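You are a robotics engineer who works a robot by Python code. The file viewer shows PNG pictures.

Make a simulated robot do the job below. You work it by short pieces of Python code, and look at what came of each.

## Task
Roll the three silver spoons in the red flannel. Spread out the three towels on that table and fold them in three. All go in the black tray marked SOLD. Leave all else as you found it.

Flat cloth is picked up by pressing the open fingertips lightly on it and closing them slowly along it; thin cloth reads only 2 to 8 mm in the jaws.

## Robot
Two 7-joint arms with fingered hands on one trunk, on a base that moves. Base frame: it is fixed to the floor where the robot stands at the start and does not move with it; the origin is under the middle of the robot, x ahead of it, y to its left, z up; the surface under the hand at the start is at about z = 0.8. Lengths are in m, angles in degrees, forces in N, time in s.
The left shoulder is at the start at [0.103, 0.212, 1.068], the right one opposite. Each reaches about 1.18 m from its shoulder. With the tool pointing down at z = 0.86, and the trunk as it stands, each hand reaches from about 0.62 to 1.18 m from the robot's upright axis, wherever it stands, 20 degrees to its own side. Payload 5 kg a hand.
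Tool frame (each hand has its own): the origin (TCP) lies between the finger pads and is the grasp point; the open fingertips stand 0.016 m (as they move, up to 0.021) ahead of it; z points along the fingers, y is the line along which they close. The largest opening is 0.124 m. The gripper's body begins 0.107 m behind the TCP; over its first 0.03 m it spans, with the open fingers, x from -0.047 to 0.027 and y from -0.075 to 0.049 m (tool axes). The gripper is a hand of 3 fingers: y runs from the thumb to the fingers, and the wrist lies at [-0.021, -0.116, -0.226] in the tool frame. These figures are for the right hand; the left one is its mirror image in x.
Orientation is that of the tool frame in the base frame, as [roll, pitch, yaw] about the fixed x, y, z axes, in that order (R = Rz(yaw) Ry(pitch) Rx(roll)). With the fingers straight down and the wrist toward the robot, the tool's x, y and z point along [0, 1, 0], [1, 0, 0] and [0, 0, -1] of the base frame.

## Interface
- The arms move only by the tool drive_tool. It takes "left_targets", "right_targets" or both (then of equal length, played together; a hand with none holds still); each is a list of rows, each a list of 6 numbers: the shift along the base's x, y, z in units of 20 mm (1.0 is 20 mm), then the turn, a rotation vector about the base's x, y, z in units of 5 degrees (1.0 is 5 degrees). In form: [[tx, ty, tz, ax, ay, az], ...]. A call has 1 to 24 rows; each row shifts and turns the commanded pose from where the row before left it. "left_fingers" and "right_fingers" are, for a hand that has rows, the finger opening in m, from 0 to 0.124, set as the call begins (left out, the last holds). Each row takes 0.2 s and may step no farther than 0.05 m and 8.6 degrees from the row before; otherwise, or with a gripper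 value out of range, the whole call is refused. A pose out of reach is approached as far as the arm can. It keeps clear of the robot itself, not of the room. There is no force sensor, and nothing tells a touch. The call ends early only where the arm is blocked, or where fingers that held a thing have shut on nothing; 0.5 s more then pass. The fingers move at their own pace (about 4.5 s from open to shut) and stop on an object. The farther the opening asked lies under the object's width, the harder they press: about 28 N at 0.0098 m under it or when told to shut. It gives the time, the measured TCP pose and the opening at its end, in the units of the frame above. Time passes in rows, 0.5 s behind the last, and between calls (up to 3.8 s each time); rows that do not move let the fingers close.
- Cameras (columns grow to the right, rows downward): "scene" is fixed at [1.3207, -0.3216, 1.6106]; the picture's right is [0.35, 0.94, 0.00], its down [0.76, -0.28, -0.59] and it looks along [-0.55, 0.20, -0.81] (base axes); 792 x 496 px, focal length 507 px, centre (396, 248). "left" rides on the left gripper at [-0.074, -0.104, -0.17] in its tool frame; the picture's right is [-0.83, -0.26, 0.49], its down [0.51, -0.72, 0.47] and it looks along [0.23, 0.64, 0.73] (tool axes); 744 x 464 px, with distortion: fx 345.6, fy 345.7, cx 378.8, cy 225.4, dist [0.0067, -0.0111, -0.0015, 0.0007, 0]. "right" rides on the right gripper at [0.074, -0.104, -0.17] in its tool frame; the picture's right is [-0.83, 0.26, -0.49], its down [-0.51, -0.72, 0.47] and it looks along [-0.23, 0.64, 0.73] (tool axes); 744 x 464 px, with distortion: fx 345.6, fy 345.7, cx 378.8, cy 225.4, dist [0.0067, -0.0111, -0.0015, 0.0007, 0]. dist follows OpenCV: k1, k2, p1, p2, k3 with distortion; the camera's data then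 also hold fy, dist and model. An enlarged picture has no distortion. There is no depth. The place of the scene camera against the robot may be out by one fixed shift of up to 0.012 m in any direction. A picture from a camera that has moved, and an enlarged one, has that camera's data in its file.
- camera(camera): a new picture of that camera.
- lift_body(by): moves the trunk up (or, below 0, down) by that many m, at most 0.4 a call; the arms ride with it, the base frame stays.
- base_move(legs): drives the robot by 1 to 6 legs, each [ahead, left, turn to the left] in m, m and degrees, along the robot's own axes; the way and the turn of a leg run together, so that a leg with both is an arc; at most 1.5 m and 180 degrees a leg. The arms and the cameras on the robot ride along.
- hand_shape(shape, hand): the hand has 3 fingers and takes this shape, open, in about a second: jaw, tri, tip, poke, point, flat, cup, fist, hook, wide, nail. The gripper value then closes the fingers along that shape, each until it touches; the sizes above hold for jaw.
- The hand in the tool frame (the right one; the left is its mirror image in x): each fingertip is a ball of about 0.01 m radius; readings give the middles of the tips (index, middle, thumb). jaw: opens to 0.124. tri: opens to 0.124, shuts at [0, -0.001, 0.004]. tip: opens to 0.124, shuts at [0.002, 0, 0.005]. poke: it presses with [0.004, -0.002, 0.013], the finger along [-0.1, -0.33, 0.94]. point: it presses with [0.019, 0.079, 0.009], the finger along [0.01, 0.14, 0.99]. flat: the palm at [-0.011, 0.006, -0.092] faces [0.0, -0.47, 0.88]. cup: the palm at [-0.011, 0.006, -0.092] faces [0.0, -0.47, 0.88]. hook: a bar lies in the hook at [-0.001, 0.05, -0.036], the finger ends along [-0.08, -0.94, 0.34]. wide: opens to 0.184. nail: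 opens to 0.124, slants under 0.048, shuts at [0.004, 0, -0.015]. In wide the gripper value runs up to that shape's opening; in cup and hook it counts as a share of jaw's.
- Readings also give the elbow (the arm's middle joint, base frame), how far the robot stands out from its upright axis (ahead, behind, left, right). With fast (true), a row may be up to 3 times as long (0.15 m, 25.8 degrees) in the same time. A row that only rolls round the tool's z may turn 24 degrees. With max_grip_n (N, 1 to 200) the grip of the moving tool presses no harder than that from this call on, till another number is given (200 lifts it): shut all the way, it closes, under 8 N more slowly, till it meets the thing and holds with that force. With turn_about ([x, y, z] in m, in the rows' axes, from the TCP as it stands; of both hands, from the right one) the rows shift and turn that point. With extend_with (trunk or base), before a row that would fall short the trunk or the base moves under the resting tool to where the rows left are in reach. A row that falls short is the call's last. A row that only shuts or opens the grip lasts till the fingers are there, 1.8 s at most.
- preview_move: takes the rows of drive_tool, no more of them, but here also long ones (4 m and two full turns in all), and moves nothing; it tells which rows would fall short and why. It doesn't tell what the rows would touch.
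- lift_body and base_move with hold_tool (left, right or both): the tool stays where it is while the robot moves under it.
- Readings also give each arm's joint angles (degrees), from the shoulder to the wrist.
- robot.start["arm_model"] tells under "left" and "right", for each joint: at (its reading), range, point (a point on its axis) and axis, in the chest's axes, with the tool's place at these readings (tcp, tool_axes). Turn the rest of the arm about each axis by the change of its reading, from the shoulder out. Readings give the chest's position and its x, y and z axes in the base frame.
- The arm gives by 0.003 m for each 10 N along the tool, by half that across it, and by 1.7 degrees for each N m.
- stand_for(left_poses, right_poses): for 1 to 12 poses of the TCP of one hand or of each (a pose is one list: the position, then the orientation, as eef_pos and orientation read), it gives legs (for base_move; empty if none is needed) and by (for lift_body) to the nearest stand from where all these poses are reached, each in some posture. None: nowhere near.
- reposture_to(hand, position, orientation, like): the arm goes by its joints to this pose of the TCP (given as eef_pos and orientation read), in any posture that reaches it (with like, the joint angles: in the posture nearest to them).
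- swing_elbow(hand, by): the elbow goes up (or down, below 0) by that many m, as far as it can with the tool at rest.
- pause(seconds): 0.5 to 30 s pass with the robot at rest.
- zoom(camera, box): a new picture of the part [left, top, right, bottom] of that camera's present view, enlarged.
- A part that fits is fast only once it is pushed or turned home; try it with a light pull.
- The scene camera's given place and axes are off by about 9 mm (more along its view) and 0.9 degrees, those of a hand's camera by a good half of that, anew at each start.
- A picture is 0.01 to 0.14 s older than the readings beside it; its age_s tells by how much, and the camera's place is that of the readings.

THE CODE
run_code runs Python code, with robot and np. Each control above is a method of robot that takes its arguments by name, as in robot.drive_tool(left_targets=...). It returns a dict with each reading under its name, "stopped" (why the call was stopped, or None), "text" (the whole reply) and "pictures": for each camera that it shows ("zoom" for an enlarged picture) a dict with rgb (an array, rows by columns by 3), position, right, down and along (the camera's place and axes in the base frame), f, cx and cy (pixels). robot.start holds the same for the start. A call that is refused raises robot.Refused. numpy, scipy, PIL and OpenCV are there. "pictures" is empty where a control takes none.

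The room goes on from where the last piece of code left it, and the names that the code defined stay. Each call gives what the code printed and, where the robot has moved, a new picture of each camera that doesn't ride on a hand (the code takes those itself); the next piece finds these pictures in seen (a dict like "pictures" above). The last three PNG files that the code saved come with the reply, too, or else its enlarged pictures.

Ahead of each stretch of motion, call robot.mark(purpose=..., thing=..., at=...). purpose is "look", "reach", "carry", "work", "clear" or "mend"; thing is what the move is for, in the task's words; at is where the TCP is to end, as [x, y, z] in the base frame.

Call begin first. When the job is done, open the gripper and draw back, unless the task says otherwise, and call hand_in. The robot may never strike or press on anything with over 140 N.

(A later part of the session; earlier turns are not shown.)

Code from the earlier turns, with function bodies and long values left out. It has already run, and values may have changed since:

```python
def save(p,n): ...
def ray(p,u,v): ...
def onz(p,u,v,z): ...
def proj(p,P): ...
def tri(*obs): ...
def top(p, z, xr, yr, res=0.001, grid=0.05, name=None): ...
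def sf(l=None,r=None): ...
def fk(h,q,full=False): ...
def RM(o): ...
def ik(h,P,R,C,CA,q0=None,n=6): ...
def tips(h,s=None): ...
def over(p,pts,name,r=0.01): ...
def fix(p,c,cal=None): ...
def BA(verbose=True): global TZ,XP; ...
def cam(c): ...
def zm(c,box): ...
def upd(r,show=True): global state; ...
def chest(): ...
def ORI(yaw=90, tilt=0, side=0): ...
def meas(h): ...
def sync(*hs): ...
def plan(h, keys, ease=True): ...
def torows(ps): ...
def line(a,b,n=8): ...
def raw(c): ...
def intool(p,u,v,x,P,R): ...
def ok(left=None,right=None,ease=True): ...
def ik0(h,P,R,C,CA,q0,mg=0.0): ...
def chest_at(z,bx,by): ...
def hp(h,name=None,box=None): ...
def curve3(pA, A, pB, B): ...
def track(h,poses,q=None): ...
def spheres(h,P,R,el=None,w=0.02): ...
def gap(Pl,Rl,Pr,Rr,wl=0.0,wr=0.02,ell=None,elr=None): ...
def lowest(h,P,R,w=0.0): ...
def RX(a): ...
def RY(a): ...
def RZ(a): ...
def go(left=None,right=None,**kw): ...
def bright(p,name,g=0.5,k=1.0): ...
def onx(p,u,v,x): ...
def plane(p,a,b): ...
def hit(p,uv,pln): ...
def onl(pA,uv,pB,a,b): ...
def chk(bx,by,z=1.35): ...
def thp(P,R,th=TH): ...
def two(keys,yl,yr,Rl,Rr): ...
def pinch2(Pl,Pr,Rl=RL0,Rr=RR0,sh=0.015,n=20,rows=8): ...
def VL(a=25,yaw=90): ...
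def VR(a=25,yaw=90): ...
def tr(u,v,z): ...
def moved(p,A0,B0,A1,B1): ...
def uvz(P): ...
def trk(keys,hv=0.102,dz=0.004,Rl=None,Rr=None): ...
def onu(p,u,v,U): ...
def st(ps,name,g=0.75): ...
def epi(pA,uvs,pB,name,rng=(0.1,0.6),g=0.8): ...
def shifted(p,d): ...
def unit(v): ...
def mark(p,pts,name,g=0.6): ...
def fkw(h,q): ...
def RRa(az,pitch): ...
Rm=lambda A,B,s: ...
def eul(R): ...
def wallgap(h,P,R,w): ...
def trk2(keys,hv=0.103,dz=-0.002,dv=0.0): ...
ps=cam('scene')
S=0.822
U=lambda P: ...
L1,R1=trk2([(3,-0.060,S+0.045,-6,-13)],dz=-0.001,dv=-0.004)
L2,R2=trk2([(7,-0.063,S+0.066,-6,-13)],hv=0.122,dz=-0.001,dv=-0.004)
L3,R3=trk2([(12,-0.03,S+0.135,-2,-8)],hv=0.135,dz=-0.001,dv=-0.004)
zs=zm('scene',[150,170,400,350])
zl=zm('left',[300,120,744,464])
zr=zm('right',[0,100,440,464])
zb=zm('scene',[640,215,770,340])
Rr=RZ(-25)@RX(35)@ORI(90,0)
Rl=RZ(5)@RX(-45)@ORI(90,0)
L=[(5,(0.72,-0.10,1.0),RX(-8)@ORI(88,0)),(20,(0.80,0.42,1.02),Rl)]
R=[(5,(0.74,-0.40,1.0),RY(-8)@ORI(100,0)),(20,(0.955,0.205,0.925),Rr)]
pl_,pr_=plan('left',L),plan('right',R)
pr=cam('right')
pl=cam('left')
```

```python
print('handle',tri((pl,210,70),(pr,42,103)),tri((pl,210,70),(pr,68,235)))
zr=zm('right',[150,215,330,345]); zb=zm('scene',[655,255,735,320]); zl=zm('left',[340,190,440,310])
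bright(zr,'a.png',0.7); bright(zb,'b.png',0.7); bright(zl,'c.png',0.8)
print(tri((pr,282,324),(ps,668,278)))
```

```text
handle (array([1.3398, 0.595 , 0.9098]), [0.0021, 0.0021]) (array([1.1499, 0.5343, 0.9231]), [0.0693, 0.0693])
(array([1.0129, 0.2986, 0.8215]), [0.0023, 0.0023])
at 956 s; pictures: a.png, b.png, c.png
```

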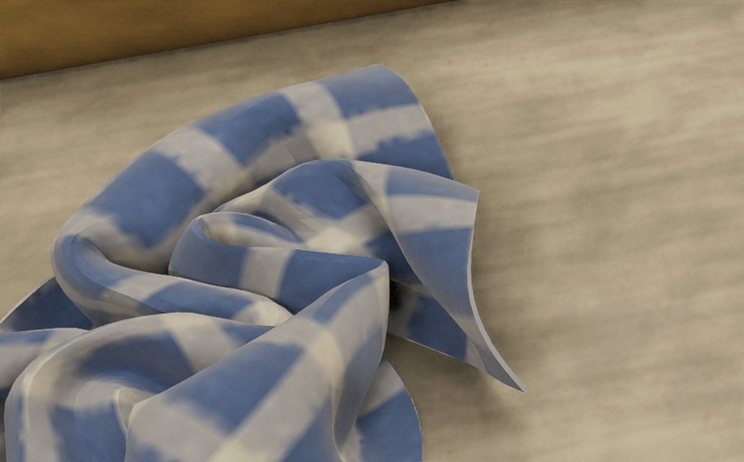

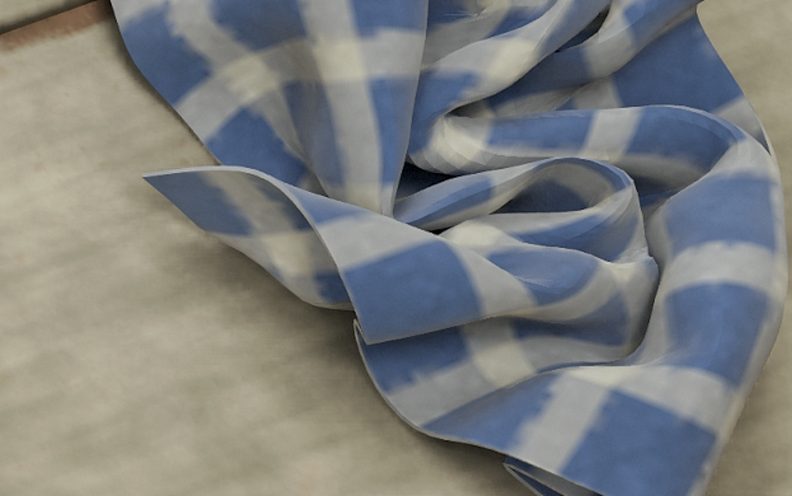

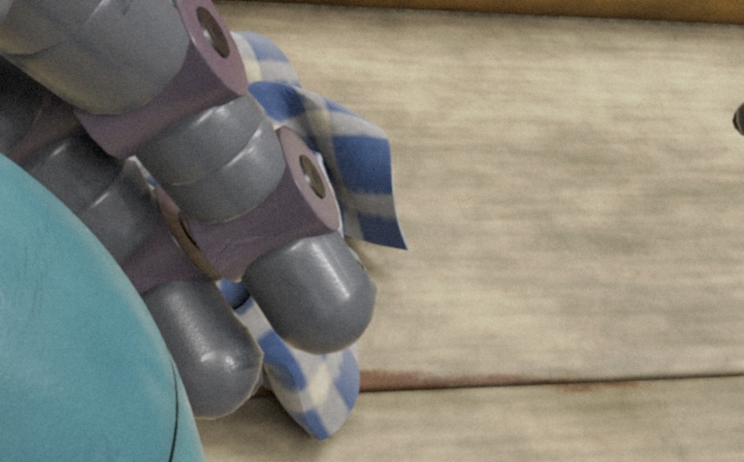

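```python
T_,e=tri((zr,526,391),(zb,142,176),(zl,407,249)); print('tip',T_,e)
K_,e=tri((zr,480,192),(zb,366,344),(zl,388,138)); print('K',K_,e)
print('up',tri((zr,476,318),(zb,240,169),(zl,396,220)), tri((zr,470,270),(zb,300,210),(zl,392,190)))
print('low',tri((zr,468,362),(zb,212,234)),tri((zr,390,333),(zb,320,305)))
epi(zr,[(468,362),(430,348),(390,333),(476,318),(470,270)],zb,'a.png',rng=(0.25,0.45))
```

```text
tip [1.0095 0.2956 0.8172] [0.0023, 0.0023, 0.0013]
K [1.0647 0.302  0.8301] [0.0055, 0.0036, 0.008]
up (array([1.0199, 0.3042, 0.8314]), [0.0064, 0.0009, 0.0067]) (array([1.0337, 0.3054, 0.8346]), [0.0055, 0.0029, 0.0079])
low (array([1.0252, 0.3104, 0.8095]), [0.0044, 0.0044]) (array([1.0457, 0.3356, 0.7961]), [0.0068, 0.0068])
at 956 s; pictures: a.png
```

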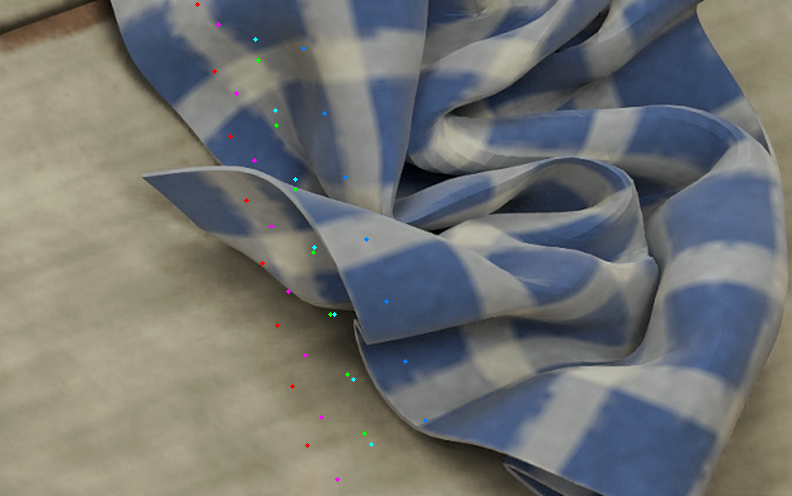

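```python
Rq=RRa(45,60); Pg=np.array((1.030,0.309,0.8245))
P0=Pg+[-0.042,-0.042,0.012]
print(lowest('right',Pg,Rq,0.026), thp(Pg,Rq))
R=[(7,P0,Rq)]
if ok(right=R): r=go(right=R,rf=0.026)
zr_a=zr; zr=zm('right',[230,190,450,380]); zb=zm('scene',[630,240,735,320])
pts={'T':T_,'K':K_,'u':np.array([1.022,0.304,0.832]),'l':np.array([1.025,0.312,0.812]),'P':Pg}
mark(zr,pts,'a.png',0.7); mark(zb,pts,'b.png',0.7)
```

```text
0.801 [1.05163493 0.2853801  0.82773109]
t 957.5 stopped None
  left [0.7996, 0.4195, 1.0189] [-179.8, 44.8, 95.0] w 0.0286 q [81, 86, -87, 104, 127, -22, 6] el [0.27, 0.69, 1.32]
  right [0.9874, 0.2672, 0.8387] [179.9, -30.1, 45.1] w 0.0268 q [68, -6, -75, 60, 4, -76, 125] el [0.59, -0.12, 1.07]
   err right [-0.6  0.2  2.2] [ 0.  -0.1  0. ] tips [[1.0109, 0.258, 0.8389], [0.9959, 0.2432, 0.8266], [0.9714, 0.2857, 0.836]]
at 957 s; pictures: scene, a.png, b.png
```

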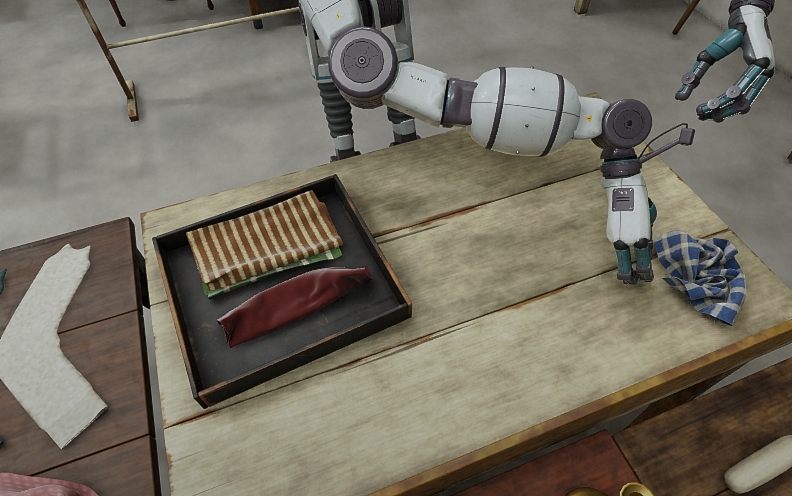

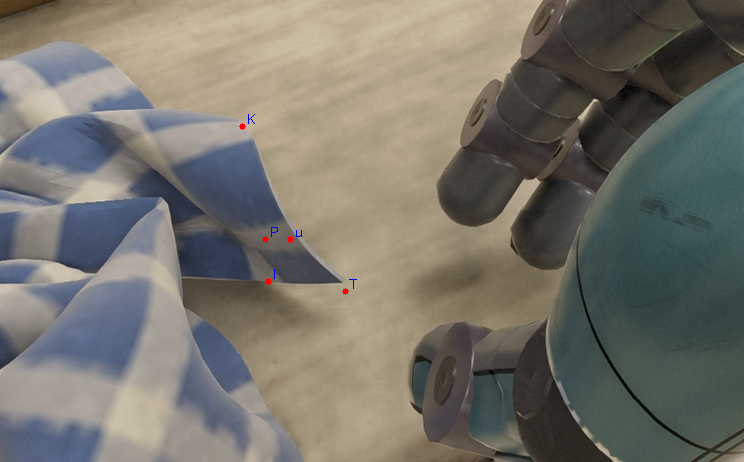

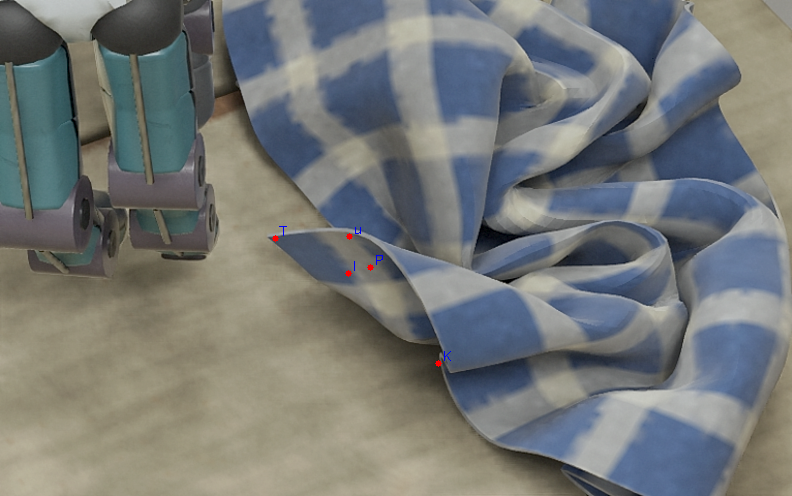

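```python
Pg=np.array((1.028,0.308,0.8255))
R=[(3,(1.006,0.286,0.827),Rq),(6,Pg,Rq)]
if ok(right=R): r=go(right=R)
zr=zm('right',[270,210,450,380]); zb=zm('scene',[640,250,735,320]); P,R_=meas('right')
mark(zr,{'C':P+R_@[0,0,0.004]},'a.png',0.7); bright(zb,'b.png',0.7)
```

```text
t 959.1 stopped None
  left [0.7997, 0.4193, 1.0196] [-180.0, 44.8, 95.0] w 0.0286 q [81, 86, -87, 104, 127, -22, 6] el [0.27, 0.69, 1.32]
  right [1.027, 0.3077, 0.8282] [179.9, -30.1, 45.1] w 0.0266 q [76, -16, -86, 40, 15, -66, 129] el [0.6, -0.05, 1.13]
   err right [-1.  -0.3  2.7] [ 0.  -0.1  0. ] tips [[1.0505, 0.2985, 0.8284], [1.0361, 0.2849, 0.8167], [1.011, 0.3262, 0.8255]]
at 959 s; pictures: scene, a.png, b.png
```

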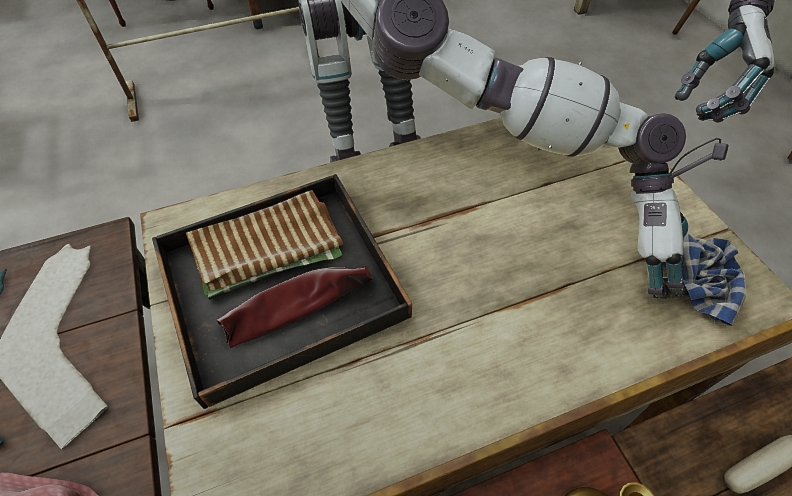

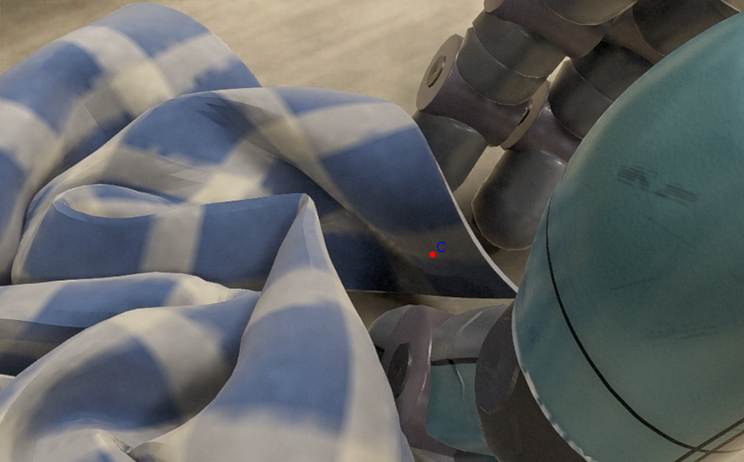

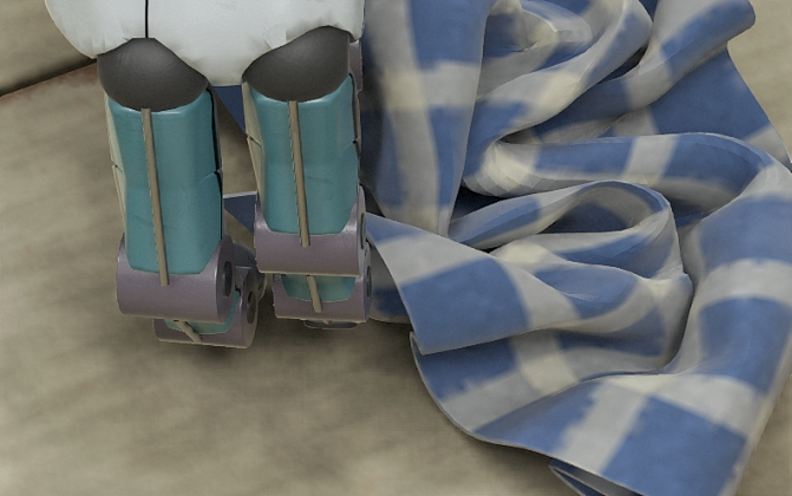

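```python
r=go(right=[(1,Pg+[0.002,0.003,-0.001],Rq),(4,None,None)],rf=0.0,max_grip_n=20)
zr=zm('right',[270,210,450,380]); bright(zr,'a.png',0.7)
```

```text
t 960.3 stopped None
  left [0.7995, 0.419, 1.0194] [-179.8, 44.8, 95.0] w 0.0286 q [81, 86, -87, 104, 127, -22, 6] el [0.27, 0.69, 1.32]
  right [1.0298, 0.3097, 0.8283] [179.7, -30.1, 45.3] w 0.0 q [76, -16, -86, 38, 15, -65, 129] el [0.6, -0.04, 1.13]
   err right [-0.2 -1.3  3.8] [-0.1 -0.3  0.1] tips [[1.0424, 0.3125, 0.8279], [1.0283, 0.2963, 0.8174], [1.0225, 0.3205, 0.8249]]
at 960 s; pictures: scene, a.png
```

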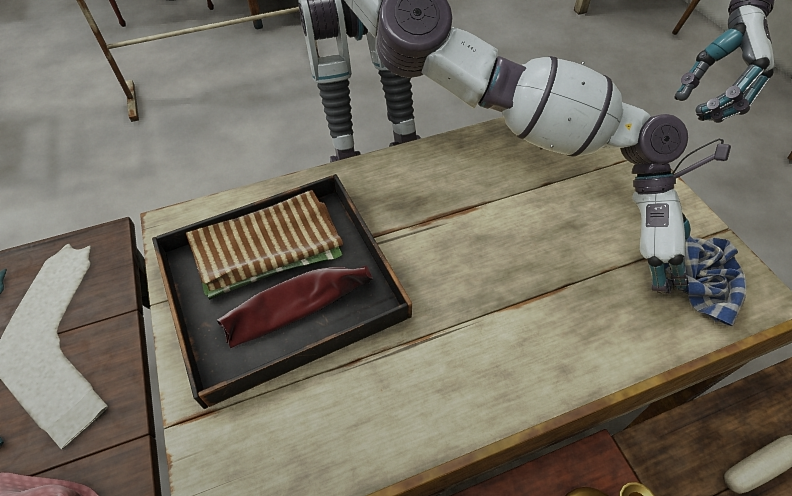

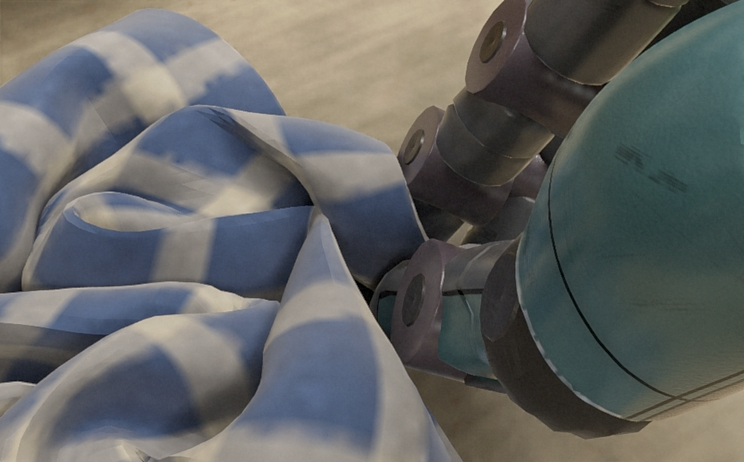

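```python
Rb=RY(-20)@ORI(98,0)
R=[(3,(1.025,0.31,0.87),Rq),(9,(0.99,0.25,1.08),Rm(Rq,Rb,0.45)),(17,(0.93,0.06,1.255),Rb)]
pr_=plan('right',R); print([float(gap(*meas('left'),b[0],b[1],0.03,0.0)) for b in pr_])
robot.mark(purpose='work',thing='blue towel',at=[0.93,0.06,1.255])
if ok(right=R): r=go(right=R)
```

```text
[0.042, 0.042, 0.042, 0.046, 0.057, 0.081, 0.103, 0.127, 0.153, 0.176, 0.189, 0.208, 0.234, 0.264, 0.296, 0.325, 0.349, 0.366]
t 964.4 stopped None
  left [0.7996, 0.4191, 1.0196] [-180.0, 44.8, 94.9] w 0.0286 q [81, 86, -87, 104, 127, -22, 7] el [0.27, 0.69, 1.32]
  right [0.9286, 0.0595, 1.257] [160.3, 2.8, 97.3] w 0.0 q [107, 28, -82, 108, 40, -82, 72] el [0.64, -0.4, 1.37]
   err right [-1.4 -0.5  2. ] [-0.1  0.1 -0.2] tips [[0.933, 0.0688, 1.253], [0.9369, 0.0441, 1.2559], [0.9222, 0.0545, 1.25]]
at 964 s; pictures: scene
```

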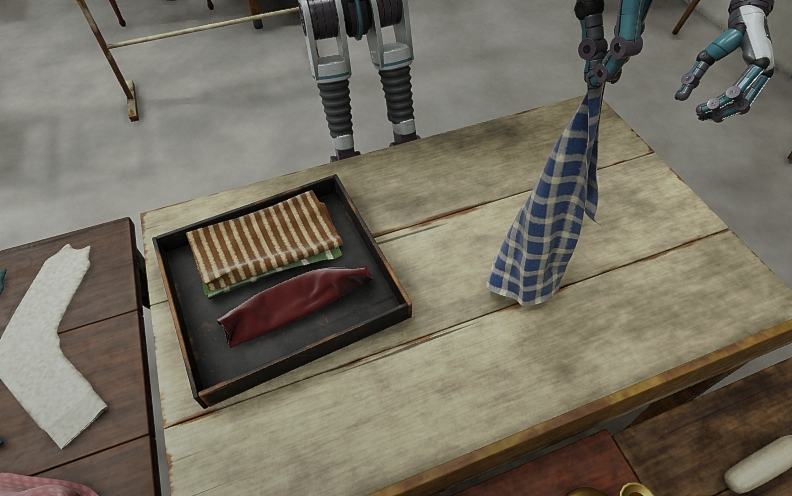

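```python
zs=zm('scene',[470,40,720,330]); pl=cam('left'); pr=cam('right'); bright(zs,'a.png',0.8); bright(pl,'b.png',0.7); bright(pr,'c.png',0.8)
```

```text
at 966 s; pictures: a.png, b.png, c.png
```

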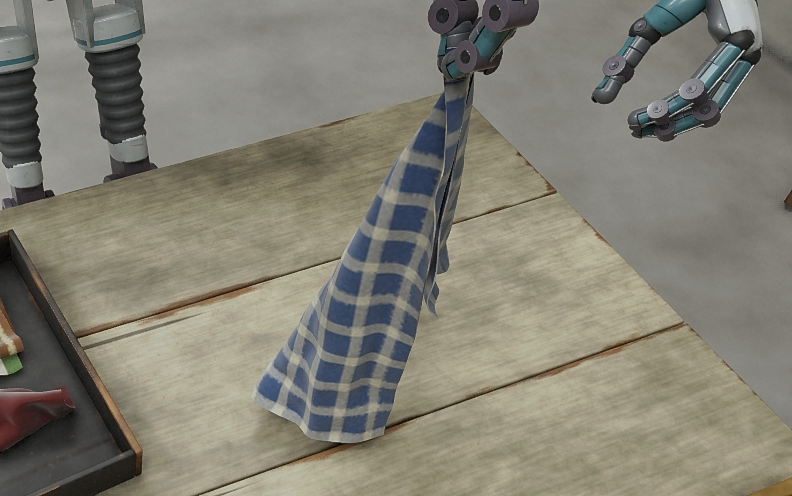

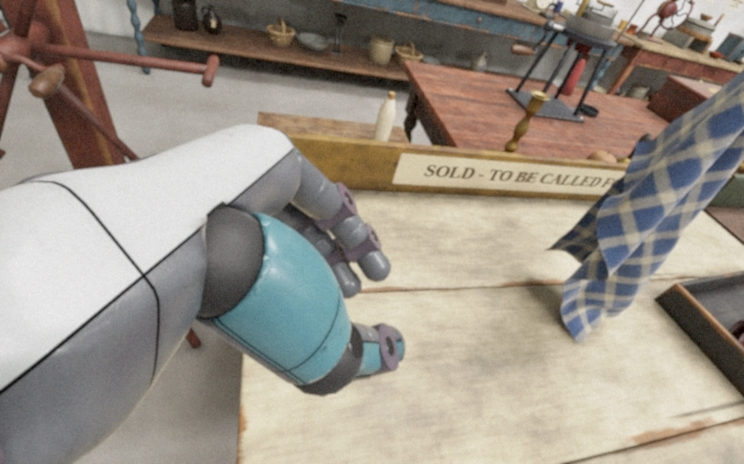

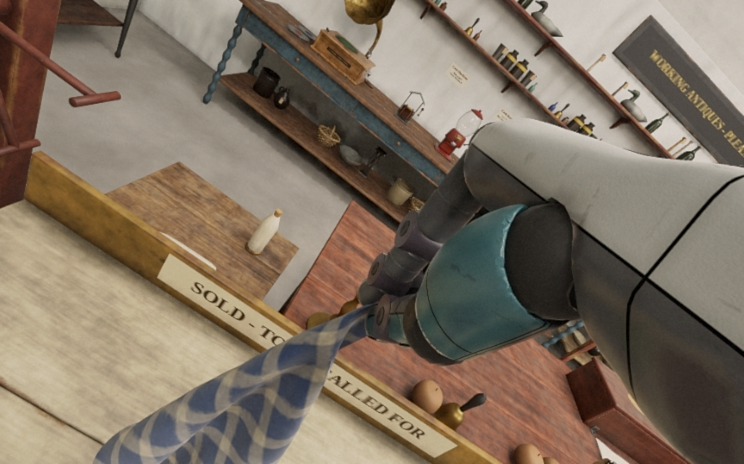

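```python
zl=zm('left',[520,90,744,360]); z2=zm('scene',[540,110,640,240]); zr=zm('right',[70,290,390,464]); bright(zl,'a.png',0.7); bright(z2,'b.png',0.7); bright(zr,'c.png',0.7)
print(tri((pl,549,249),(zs,383,434)), tri((pl,607,275),(zs,436,316)), tri((pl,578,341),(zs,254,398)))
```

```text
(array([0.9885, 0.0677, 0.862 ]), [0.0009, 0.0009]) (array([0.8996, 0.1287, 0.9421]), [0.0285, 0.0285]) (array([0.869 , 0.008 , 0.7719]), [0.0119, 0.0119])
at 970 s; pictures: a.png, b.png, c.png
```

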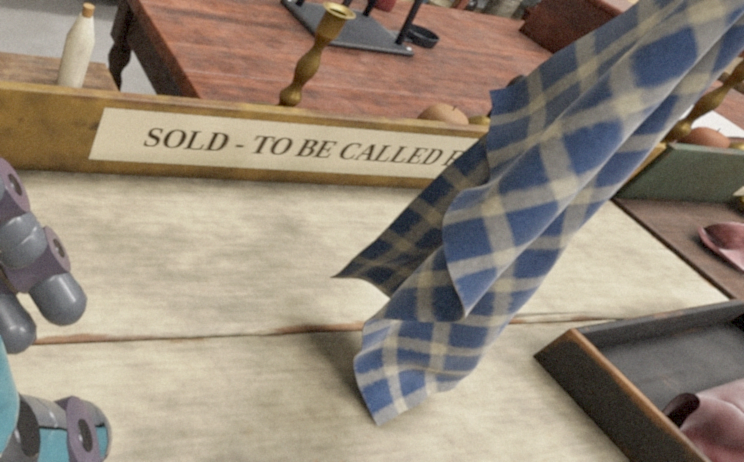

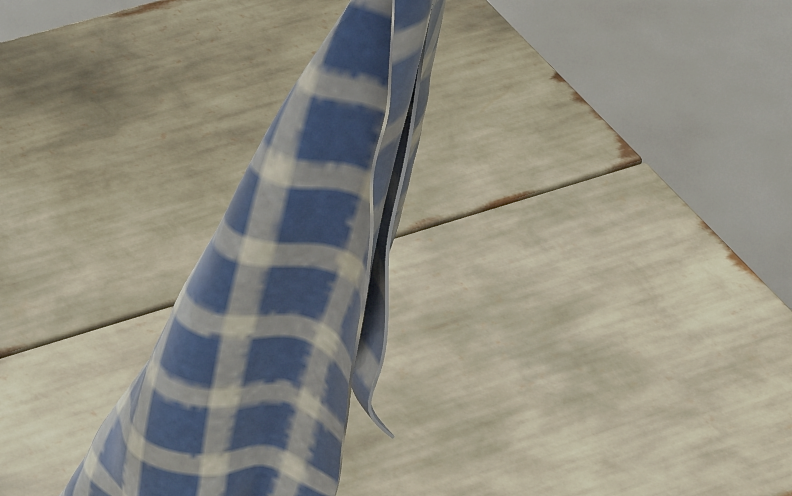

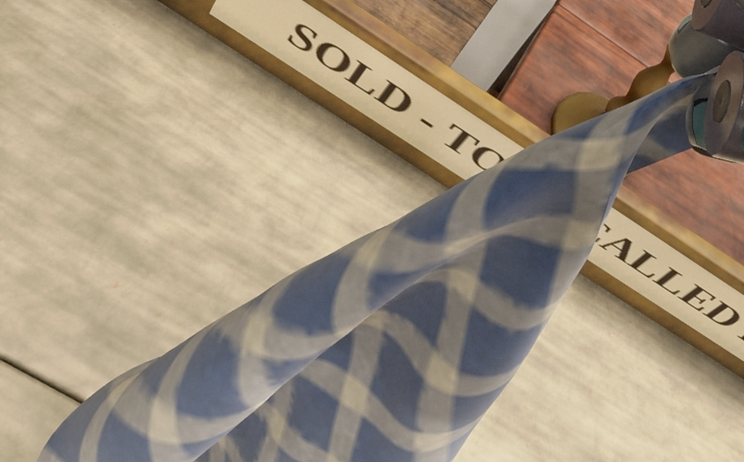

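```python
D_,e=tri((zl,490,92),(z2,393,437)); print(D_,e,np.linalg.norm(D_-meas('right')[0]))
z3=zm('left',[590,120,690,230]); bright(z3,'a.png',0.6)
epi(zl,[(490,92),(488,150),(443,215),(467,315),(600,28)],z2,'b.png',rng=(0.4,0.7))
for uv in [(490,92),(488,150),(443,215),(467,315)]:
    o,d=ray(zl,*uv); print(uv,[(np.round(o+d*t,3).tolist(),round(float(np.linalg.norm(o+d*t-meas('right')[0])),3)) for t in (0.48,0.52,0.56)])
```

```text
[0.9925 0.0739 1.0486] [0.0015, 0.0015] 0.21845166513441816
(490, 92) [([0.97, 0.107, 1.06], 0.207), ([0.993, 0.076, 1.049], 0.218), ([1.016, 0.045, 1.038], 0.236)]
(488, 150) [([0.946, 0.102, 1.031], 0.23), ([0.967, 0.071, 1.018], 0.243), ([0.988, 0.039, 1.004], 0.26)]
(443, 215) [([0.93, 0.114, 0.986], 0.276), ([0.95, 0.083, 0.969], 0.29), ([0.97, 0.053, 0.952], 0.308)]
(467, 315) [([0.874, 0.105, 0.948], 0.317), ([0.888, 0.074, 0.928], 0.332), ([0.903, 0.043, 0.907], 0.351)]
at 970 s; pictures: a.png, b.png
```

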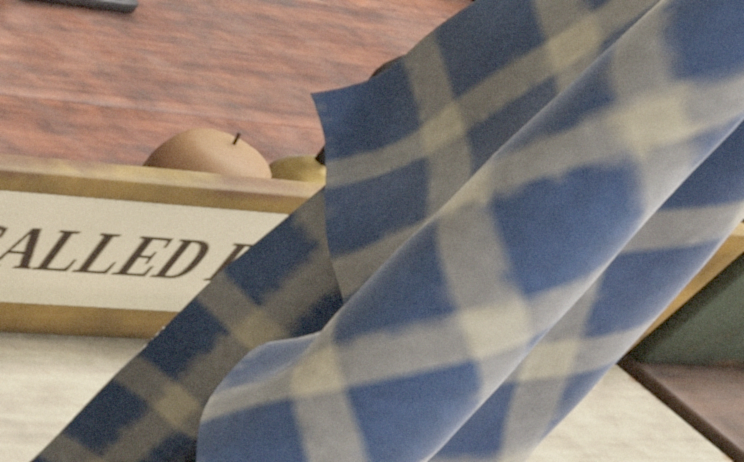

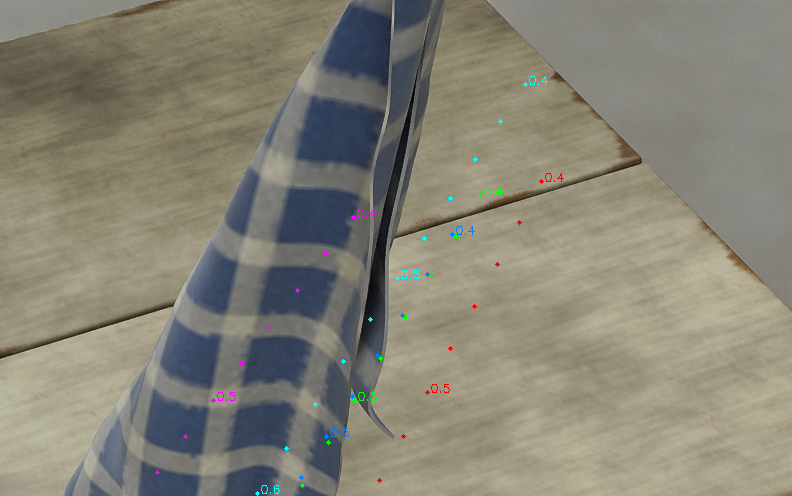

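```python
Rs=RY(-20)@ORI(190,0)
R=[(6,(0.90,0.02,1.26),RY(-20)@ORI(145,0)),(12,(0.88,-0.005,1.23),Rs),(15,(0.88,0.03,1.175),Rs),(21,(0.89,0.16,1.125),Rs)]
Rl=RZ(-3)@RX(-62)@ORI(90,0)
L=[(12,(0.84,0.41,0.98),RZ(2)@RX(-53)@ORI(90,0)),(21,(0.885,0.37,0.935),Rl)]
track('right',[(np.array(P),R_) for n,P,R_ in R]); print(gap(L[1][1],Rl,R[-1][1],Rs,0.03,0))
robot.mark(purpose='work',thing='blue towel',at=[0.89,0.16,1.125])
if ok(left=L,right=R): r=go(left=L,right=R)
```

```text
right [0.9  0.02 1.26] 0.0 [106  39 -78 108  68 -59  14] [ 0.6  -0.48  1.36]
right [ 0.88  -0.005  1.23 ] 0.0 [102  37 -73  98  98 -69 -46] [ 0.6  -0.47  1.34]
right [0.88  0.03  1.175] 0.0 [ 99  34 -75  98  94 -65 -44] [ 0.61 -0.45  1.31]
right [0.89  0.16  1.125] 0.0 [ 97  21 -79  90  87 -60 -39] [ 0.66 -0.34  1.29]
0.239
t 976.2 stopped None
  left [0.8851, 0.3694, 0.935] [-179.8, 62.1, 87.2] w 0.0286 q [51, 63, -54, 78, 148, -39, -18] el [0.36, 0.63, 1.16]
  right [0.8896, 0.1598, 1.1275] [-176.4, 19.7, -169.6] w 0.0 q [103, 21, -87, 90, 92, -54, -38] el [0.66, -0.35, 1.34]
   err left [ 0.1 -0.6  0. ] [-0.1  0.1  0. ] tips [[0.9083, 0.3602, 0.9405], [0.9107, 0.3709, 0.9186], [0.8593, 0.3676, 0.9334]]
   err right [-0.4 -0.2  2.5] [ 0.  -0.  -0.2] tips [[0.8824, 0.1606, 1.1192], [0.9054, 0.1693, 1.1272], [0.8956, 0.1516, 1.1259]]
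at 976 s; pictures: scene
```

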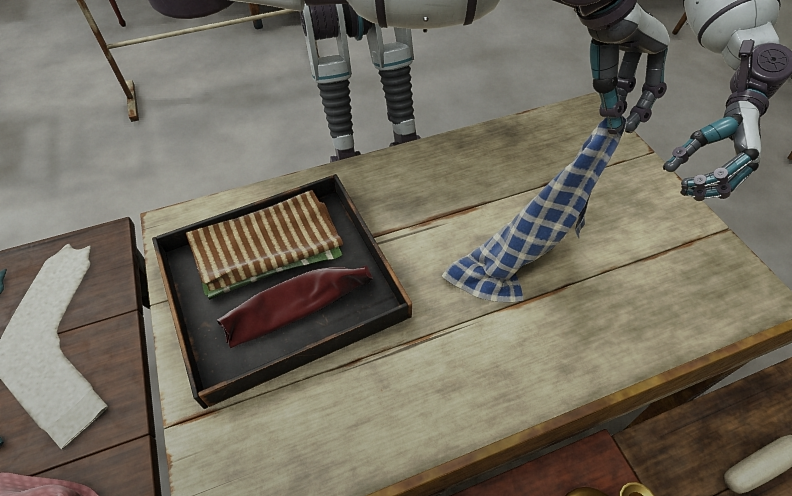

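```python
zs=zm('scene',[470,90,720,330]); pl=cam('left'); pr=cam('right'); bright(zs,'a.png',0.8); bright(pl,'b.png',0.7); bright(pr,'c.png',0.8)
```

```text
at 977 s; pictures: a.png, b.png, c.png
```

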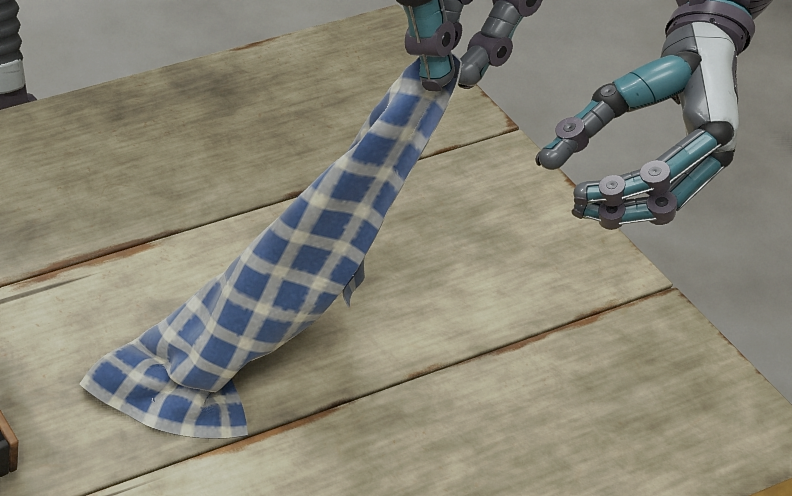

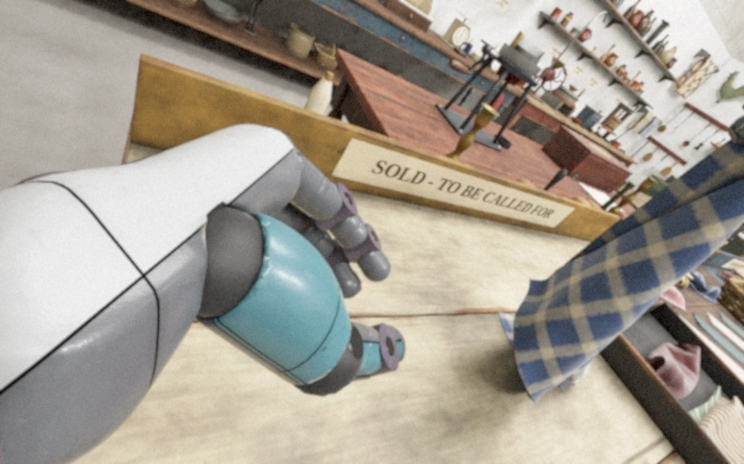

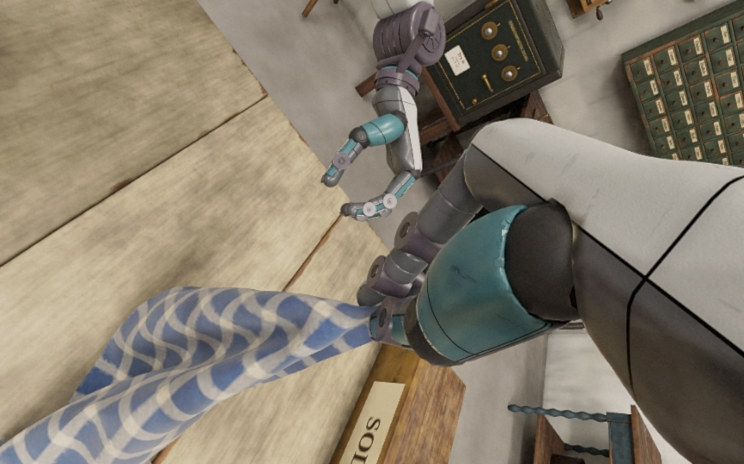

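```python
zl=zm('left',[480,190,680,410]); z2=zm('scene',[550,180,620,260]); bright(zl,'a.png',0.6); bright(z2,'b.png',0.7)
D_,e=tri((pl,529,279),(zs,349,306)); print(D_,e,np.linalg.norm(D_-meas('right')[0]))
for uv in [(529,279),(515,320),(533,400),(575,255)]:
    o,d=ray(pl,*uv); print(uv,[(np.round(o+d*t,3).tolist(),round(float(np.linalg.norm(o+d*t-meas('right')[0])),3)) for t in (0.36,0.40,0.44)])
```

```text
[0.9326 0.128  0.9142] [0.0048, 0.0048] 0.21990254659735065
(529, 279) [([0.915, 0.183, 0.938], 0.193), ([0.929, 0.149, 0.922], 0.21), ([0.943, 0.115, 0.906], 0.232)]
(515, 320) [([0.89, 0.19, 0.906], 0.223), ([0.902, 0.157, 0.887], 0.241), ([0.913, 0.123, 0.868], 0.263)]
(533, 400) [([0.828, 0.191, 0.881], 0.256), ([0.832, 0.158, 0.859], 0.274), ([0.836, 0.124, 0.837], 0.297)]
(575, 255) [([0.913, 0.166, 0.979], 0.15), ([0.927, 0.13, 0.968], 0.166), ([0.941, 0.094, 0.957], 0.19)]
at 980 s; pictures: a.png, b.png
```

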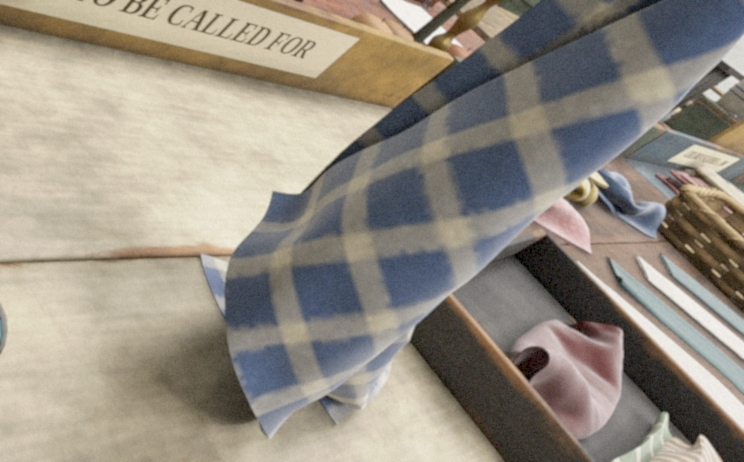

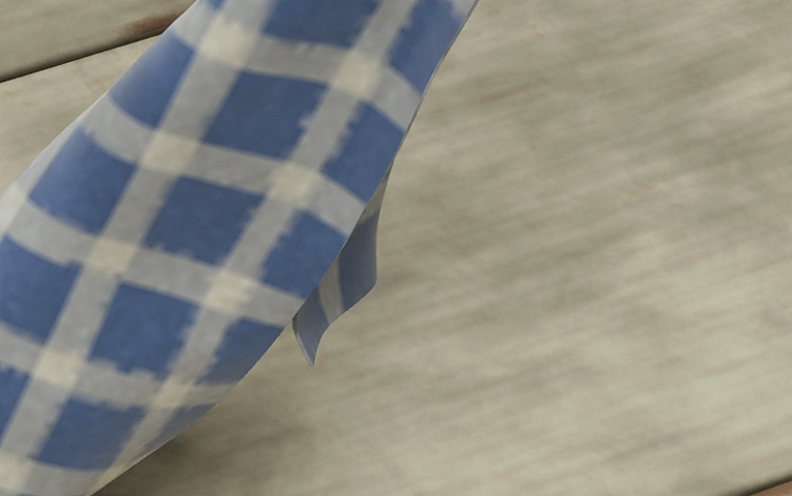

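```python
R=[(6,(0.92,0.12,1.25),Rs),(11,(1.02,0.12,1.295),Rs)]
track('right',[(np.array(P),R_) for n,P,R_ in R])
robot.mark(purpose='mend',thing='blue towel',at=[1.02,0.12,1.295])
if ok(right=R): r=go(right=R)
```

```text
right [0.92 0.12 1.25] 0.0 [110  23 -81  85 101 -63 -45] [ 0.65 -0.36  1.39]
right [1.02  0.12  1.295] 0.0 [111  13 -78  61 106 -70 -59] [ 0.67 -0.28  1.41]
t 982.7 stopped None
  left [0.885, 0.3693, 0.9343] [-179.8, 62.1, 87.2] w 0.0286 q [51, 63, -54, 78, 148, -39, -18] el [0.36, 0.63, 1.16]
  right [1.0193, 0.12, 1.2968] [-176.5, 19.7, -169.4] w 0.0 q [111, 13, -78, 61, 106, -70, -59] el [0.67, -0.28, 1.41]
   err right [-0.7  0.   1.8] [0.1 0.  0. ] tips [[1.012, 0.1211, 1.2892], [1.0335, 0.1305, 1.2963], [1.0253, 0.1119, 1.2951]]
at 983 s; pictures: scene
```

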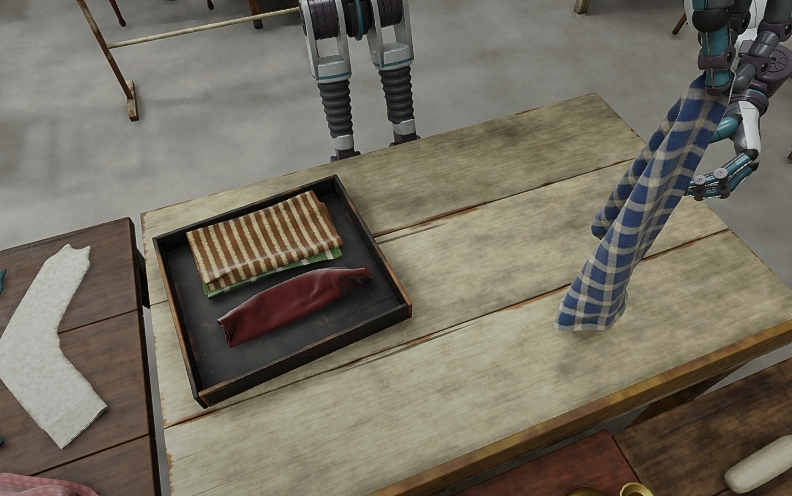

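```python
zs=zm('scene',[540,40,792,350]); pl=cam('left'); pr=cam('right'); bright(zs,'a.png',0.8); bright(pl,'b.png',0.7); bright(pr,'c.png',0.8)
```

```text
at 984 s; pictures: a.png, b.png, c.png
```

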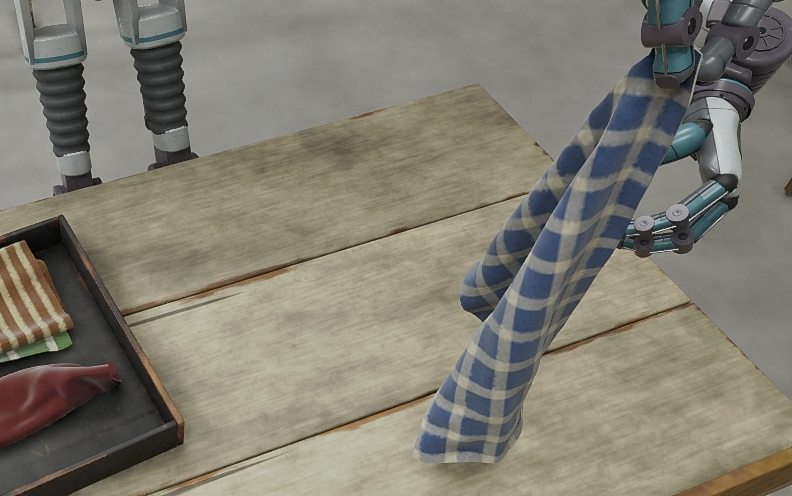

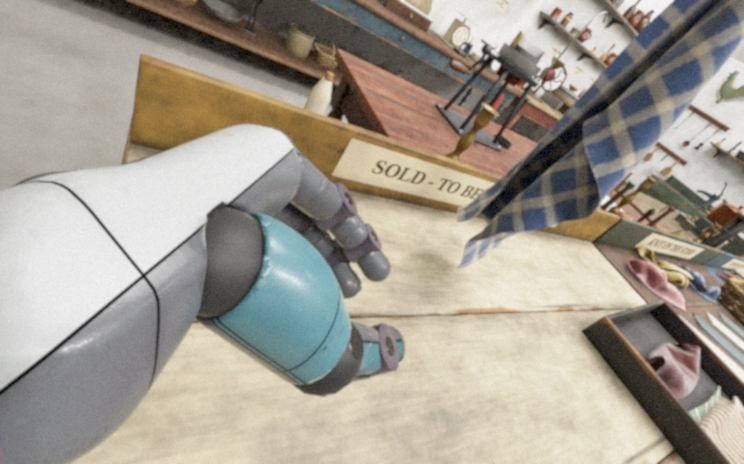

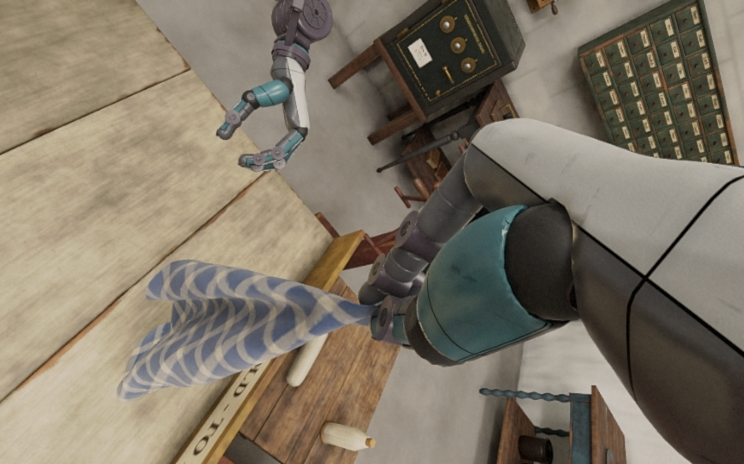

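```python
zl=zm('left',[520,40,720,230]); zr=zm('right',[110,230,380,410]); bright(zl,'a.png',0.55); bright(zr,'b.png',0.7)
print(meas('right')[0])
for uv in [(582,122),(583,140),(600,205)]:
    o,d=ray(pl,*uv); print(uv,[(np.round(o+d*t,3).tolist(),round(float(np.linalg.norm(o+d*t-meas('right')[0])),3)) for t in (0.40,0.44,0.48)])
```

```text
[1.0193 0.12   1.2968]
(582, 122) [([1.013, 0.157, 1.062], 0.238), ([1.035, 0.124, 1.06], 0.237), ([1.057, 0.091, 1.058], 0.243)]
(583, 140) [([1.002, 0.151, 1.05], 0.249), ([1.023, 0.117, 1.047], 0.249), ([1.044, 0.083, 1.045], 0.256)]
(600, 205) [([0.951, 0.128, 1.016], 0.289), ([0.967, 0.092, 1.01], 0.293), ([0.983, 0.056, 1.004], 0.302)]
at 988 s; pictures: a.png, b.png
```

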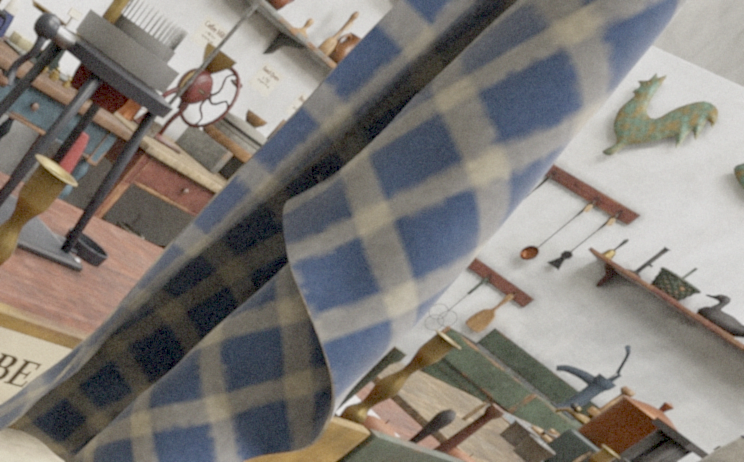

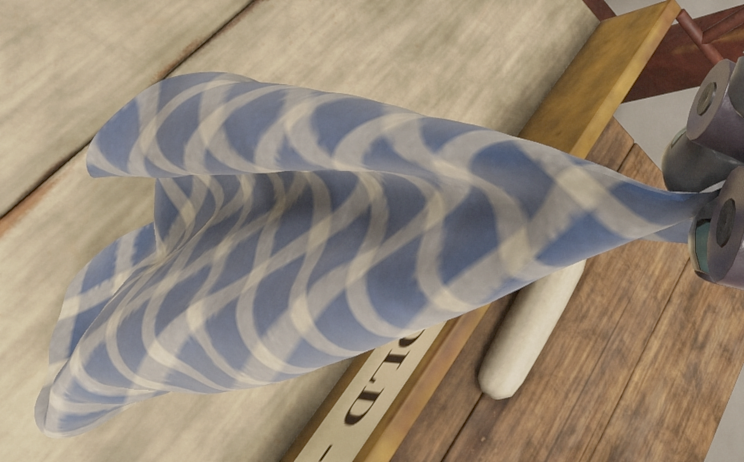

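```python
R=[(4,(1.01,0.115,1.21),Rs),(13,(0.86,0.01,1.115),Rs)]
robot.mark(purpose='work',thing='blue towel',at=[0.86,0.01,1.115])
L=[(13,(0.875,0.27,0.935),RZ(-8)@RX(-62)@ORI(90,0))]
if ok(left=L,right=R): r=go(left=L,right=R)
```

```text
t 990.9 stopped None
  left [0.8752, 0.2694, 0.9339] [-179.6, 62.0, 82.6] w 0.0286 q [52, 60, -55, 86, 138, -35, -11] el [0.38, 0.61, 1.14]
  right [0.8591, 0.0098, 1.1163] [-176.4, 19.8, -169.5] w 0.0 q [101, 39, -85, 103, 95, -55, -44] el [0.59, -0.48, 1.32]
   err left [ 0.2 -0.6 -1.1] [0.  0.2 0.2] tips [[0.8975, 0.2583, 0.9393], [0.9008, 0.2688, 0.9174], [0.8493, 0.2697, 0.9323]]
   err right [-0.9 -0.2  1.3] [ 0.  -0.1 -0.1] tips [[0.8525, 0.0095, 1.1086], [0.8738, 0.0187, 1.1148], [0.867, 0.0008, 1.1144]]
at 991 s; pictures: scene
```

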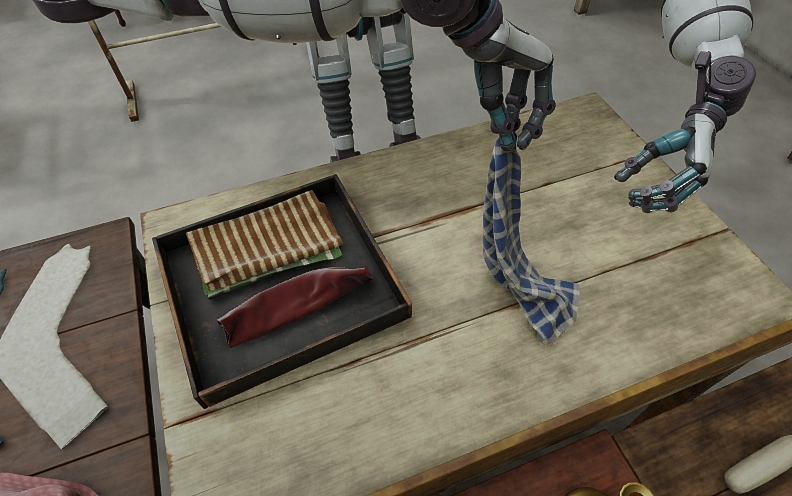

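```python
zs=zm('scene',[440,90,720,350]); pl=cam('left'); pr=cam('right'); bright(zs,'a.png',0.8); bright(pl,'b.png',0.7); bright(pr,'c.png',0.8)
```

```text
at 991 s; pictures: a.png, b.png, c.png
```

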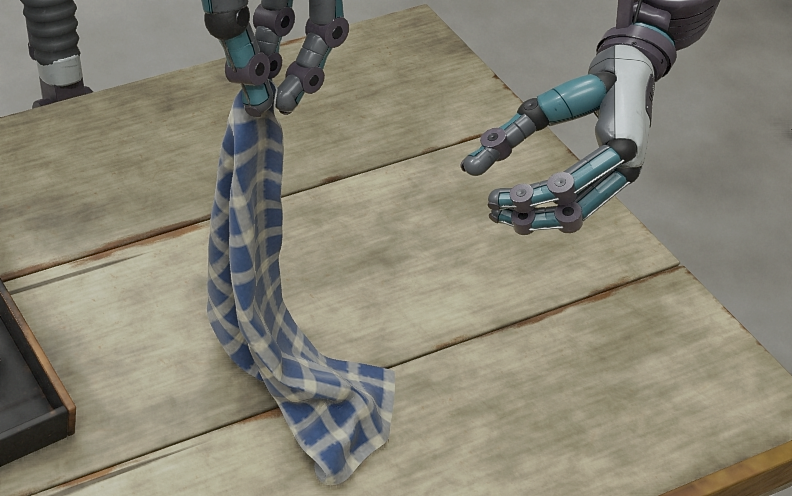

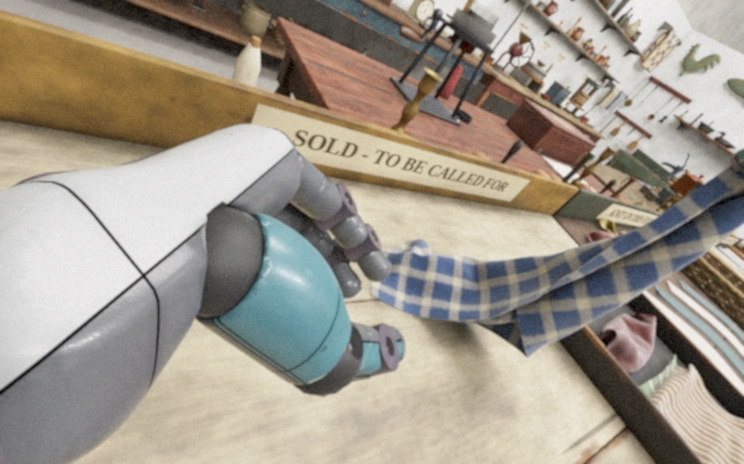

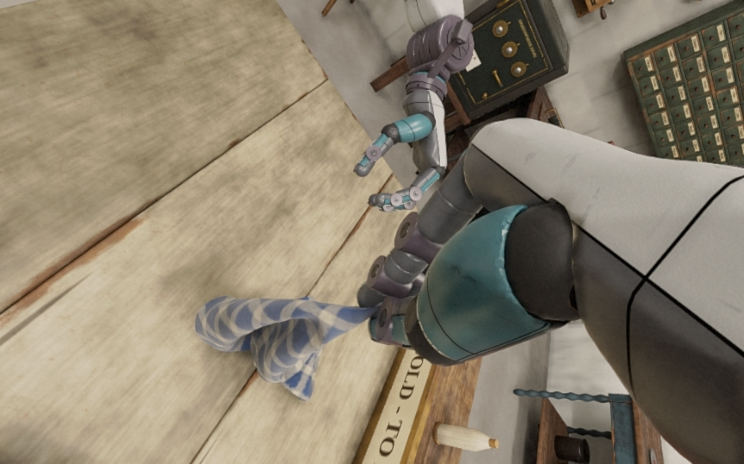

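```python
zl=zm('left',[450,210,700,380]); zr=zm('right',[180,270,380,410]); bright(zl,'a.png',0.55); bright(zr,'b.png',0.7)
for uv in [(515,310),(528,356),(490,327)]:
    o,d=ray(pl,*uv); print(uv,[(np.round(o+d*t,3).tolist(),round(float(np.linalg.norm(o+d*t-meas('right')[0])),3)) for t in (0.36,0.40,0.44,0.48)])
```

```text
(515, 310) [([0.873, 0.089, 0.911], 0.221), ([0.882, 0.055, 0.892], 0.23), ([0.891, 0.021, 0.873], 0.245), ([0.9, -0.014, 0.855], 0.266)]
(528, 356) [([0.835, 0.09, 0.896], 0.235), ([0.839, 0.055, 0.876], 0.246), ([0.844, 0.021, 0.855], 0.262), ([0.849, -0.013, 0.835], 0.282)]
(490, 327) [([0.871, 0.103, 0.886], 0.249), ([0.879, 0.07, 0.865], 0.26), ([0.888, 0.038, 0.843], 0.276), ([0.897, 0.005, 0.822], 0.297)]
at 991 s; pictures: a.png, b.png
```

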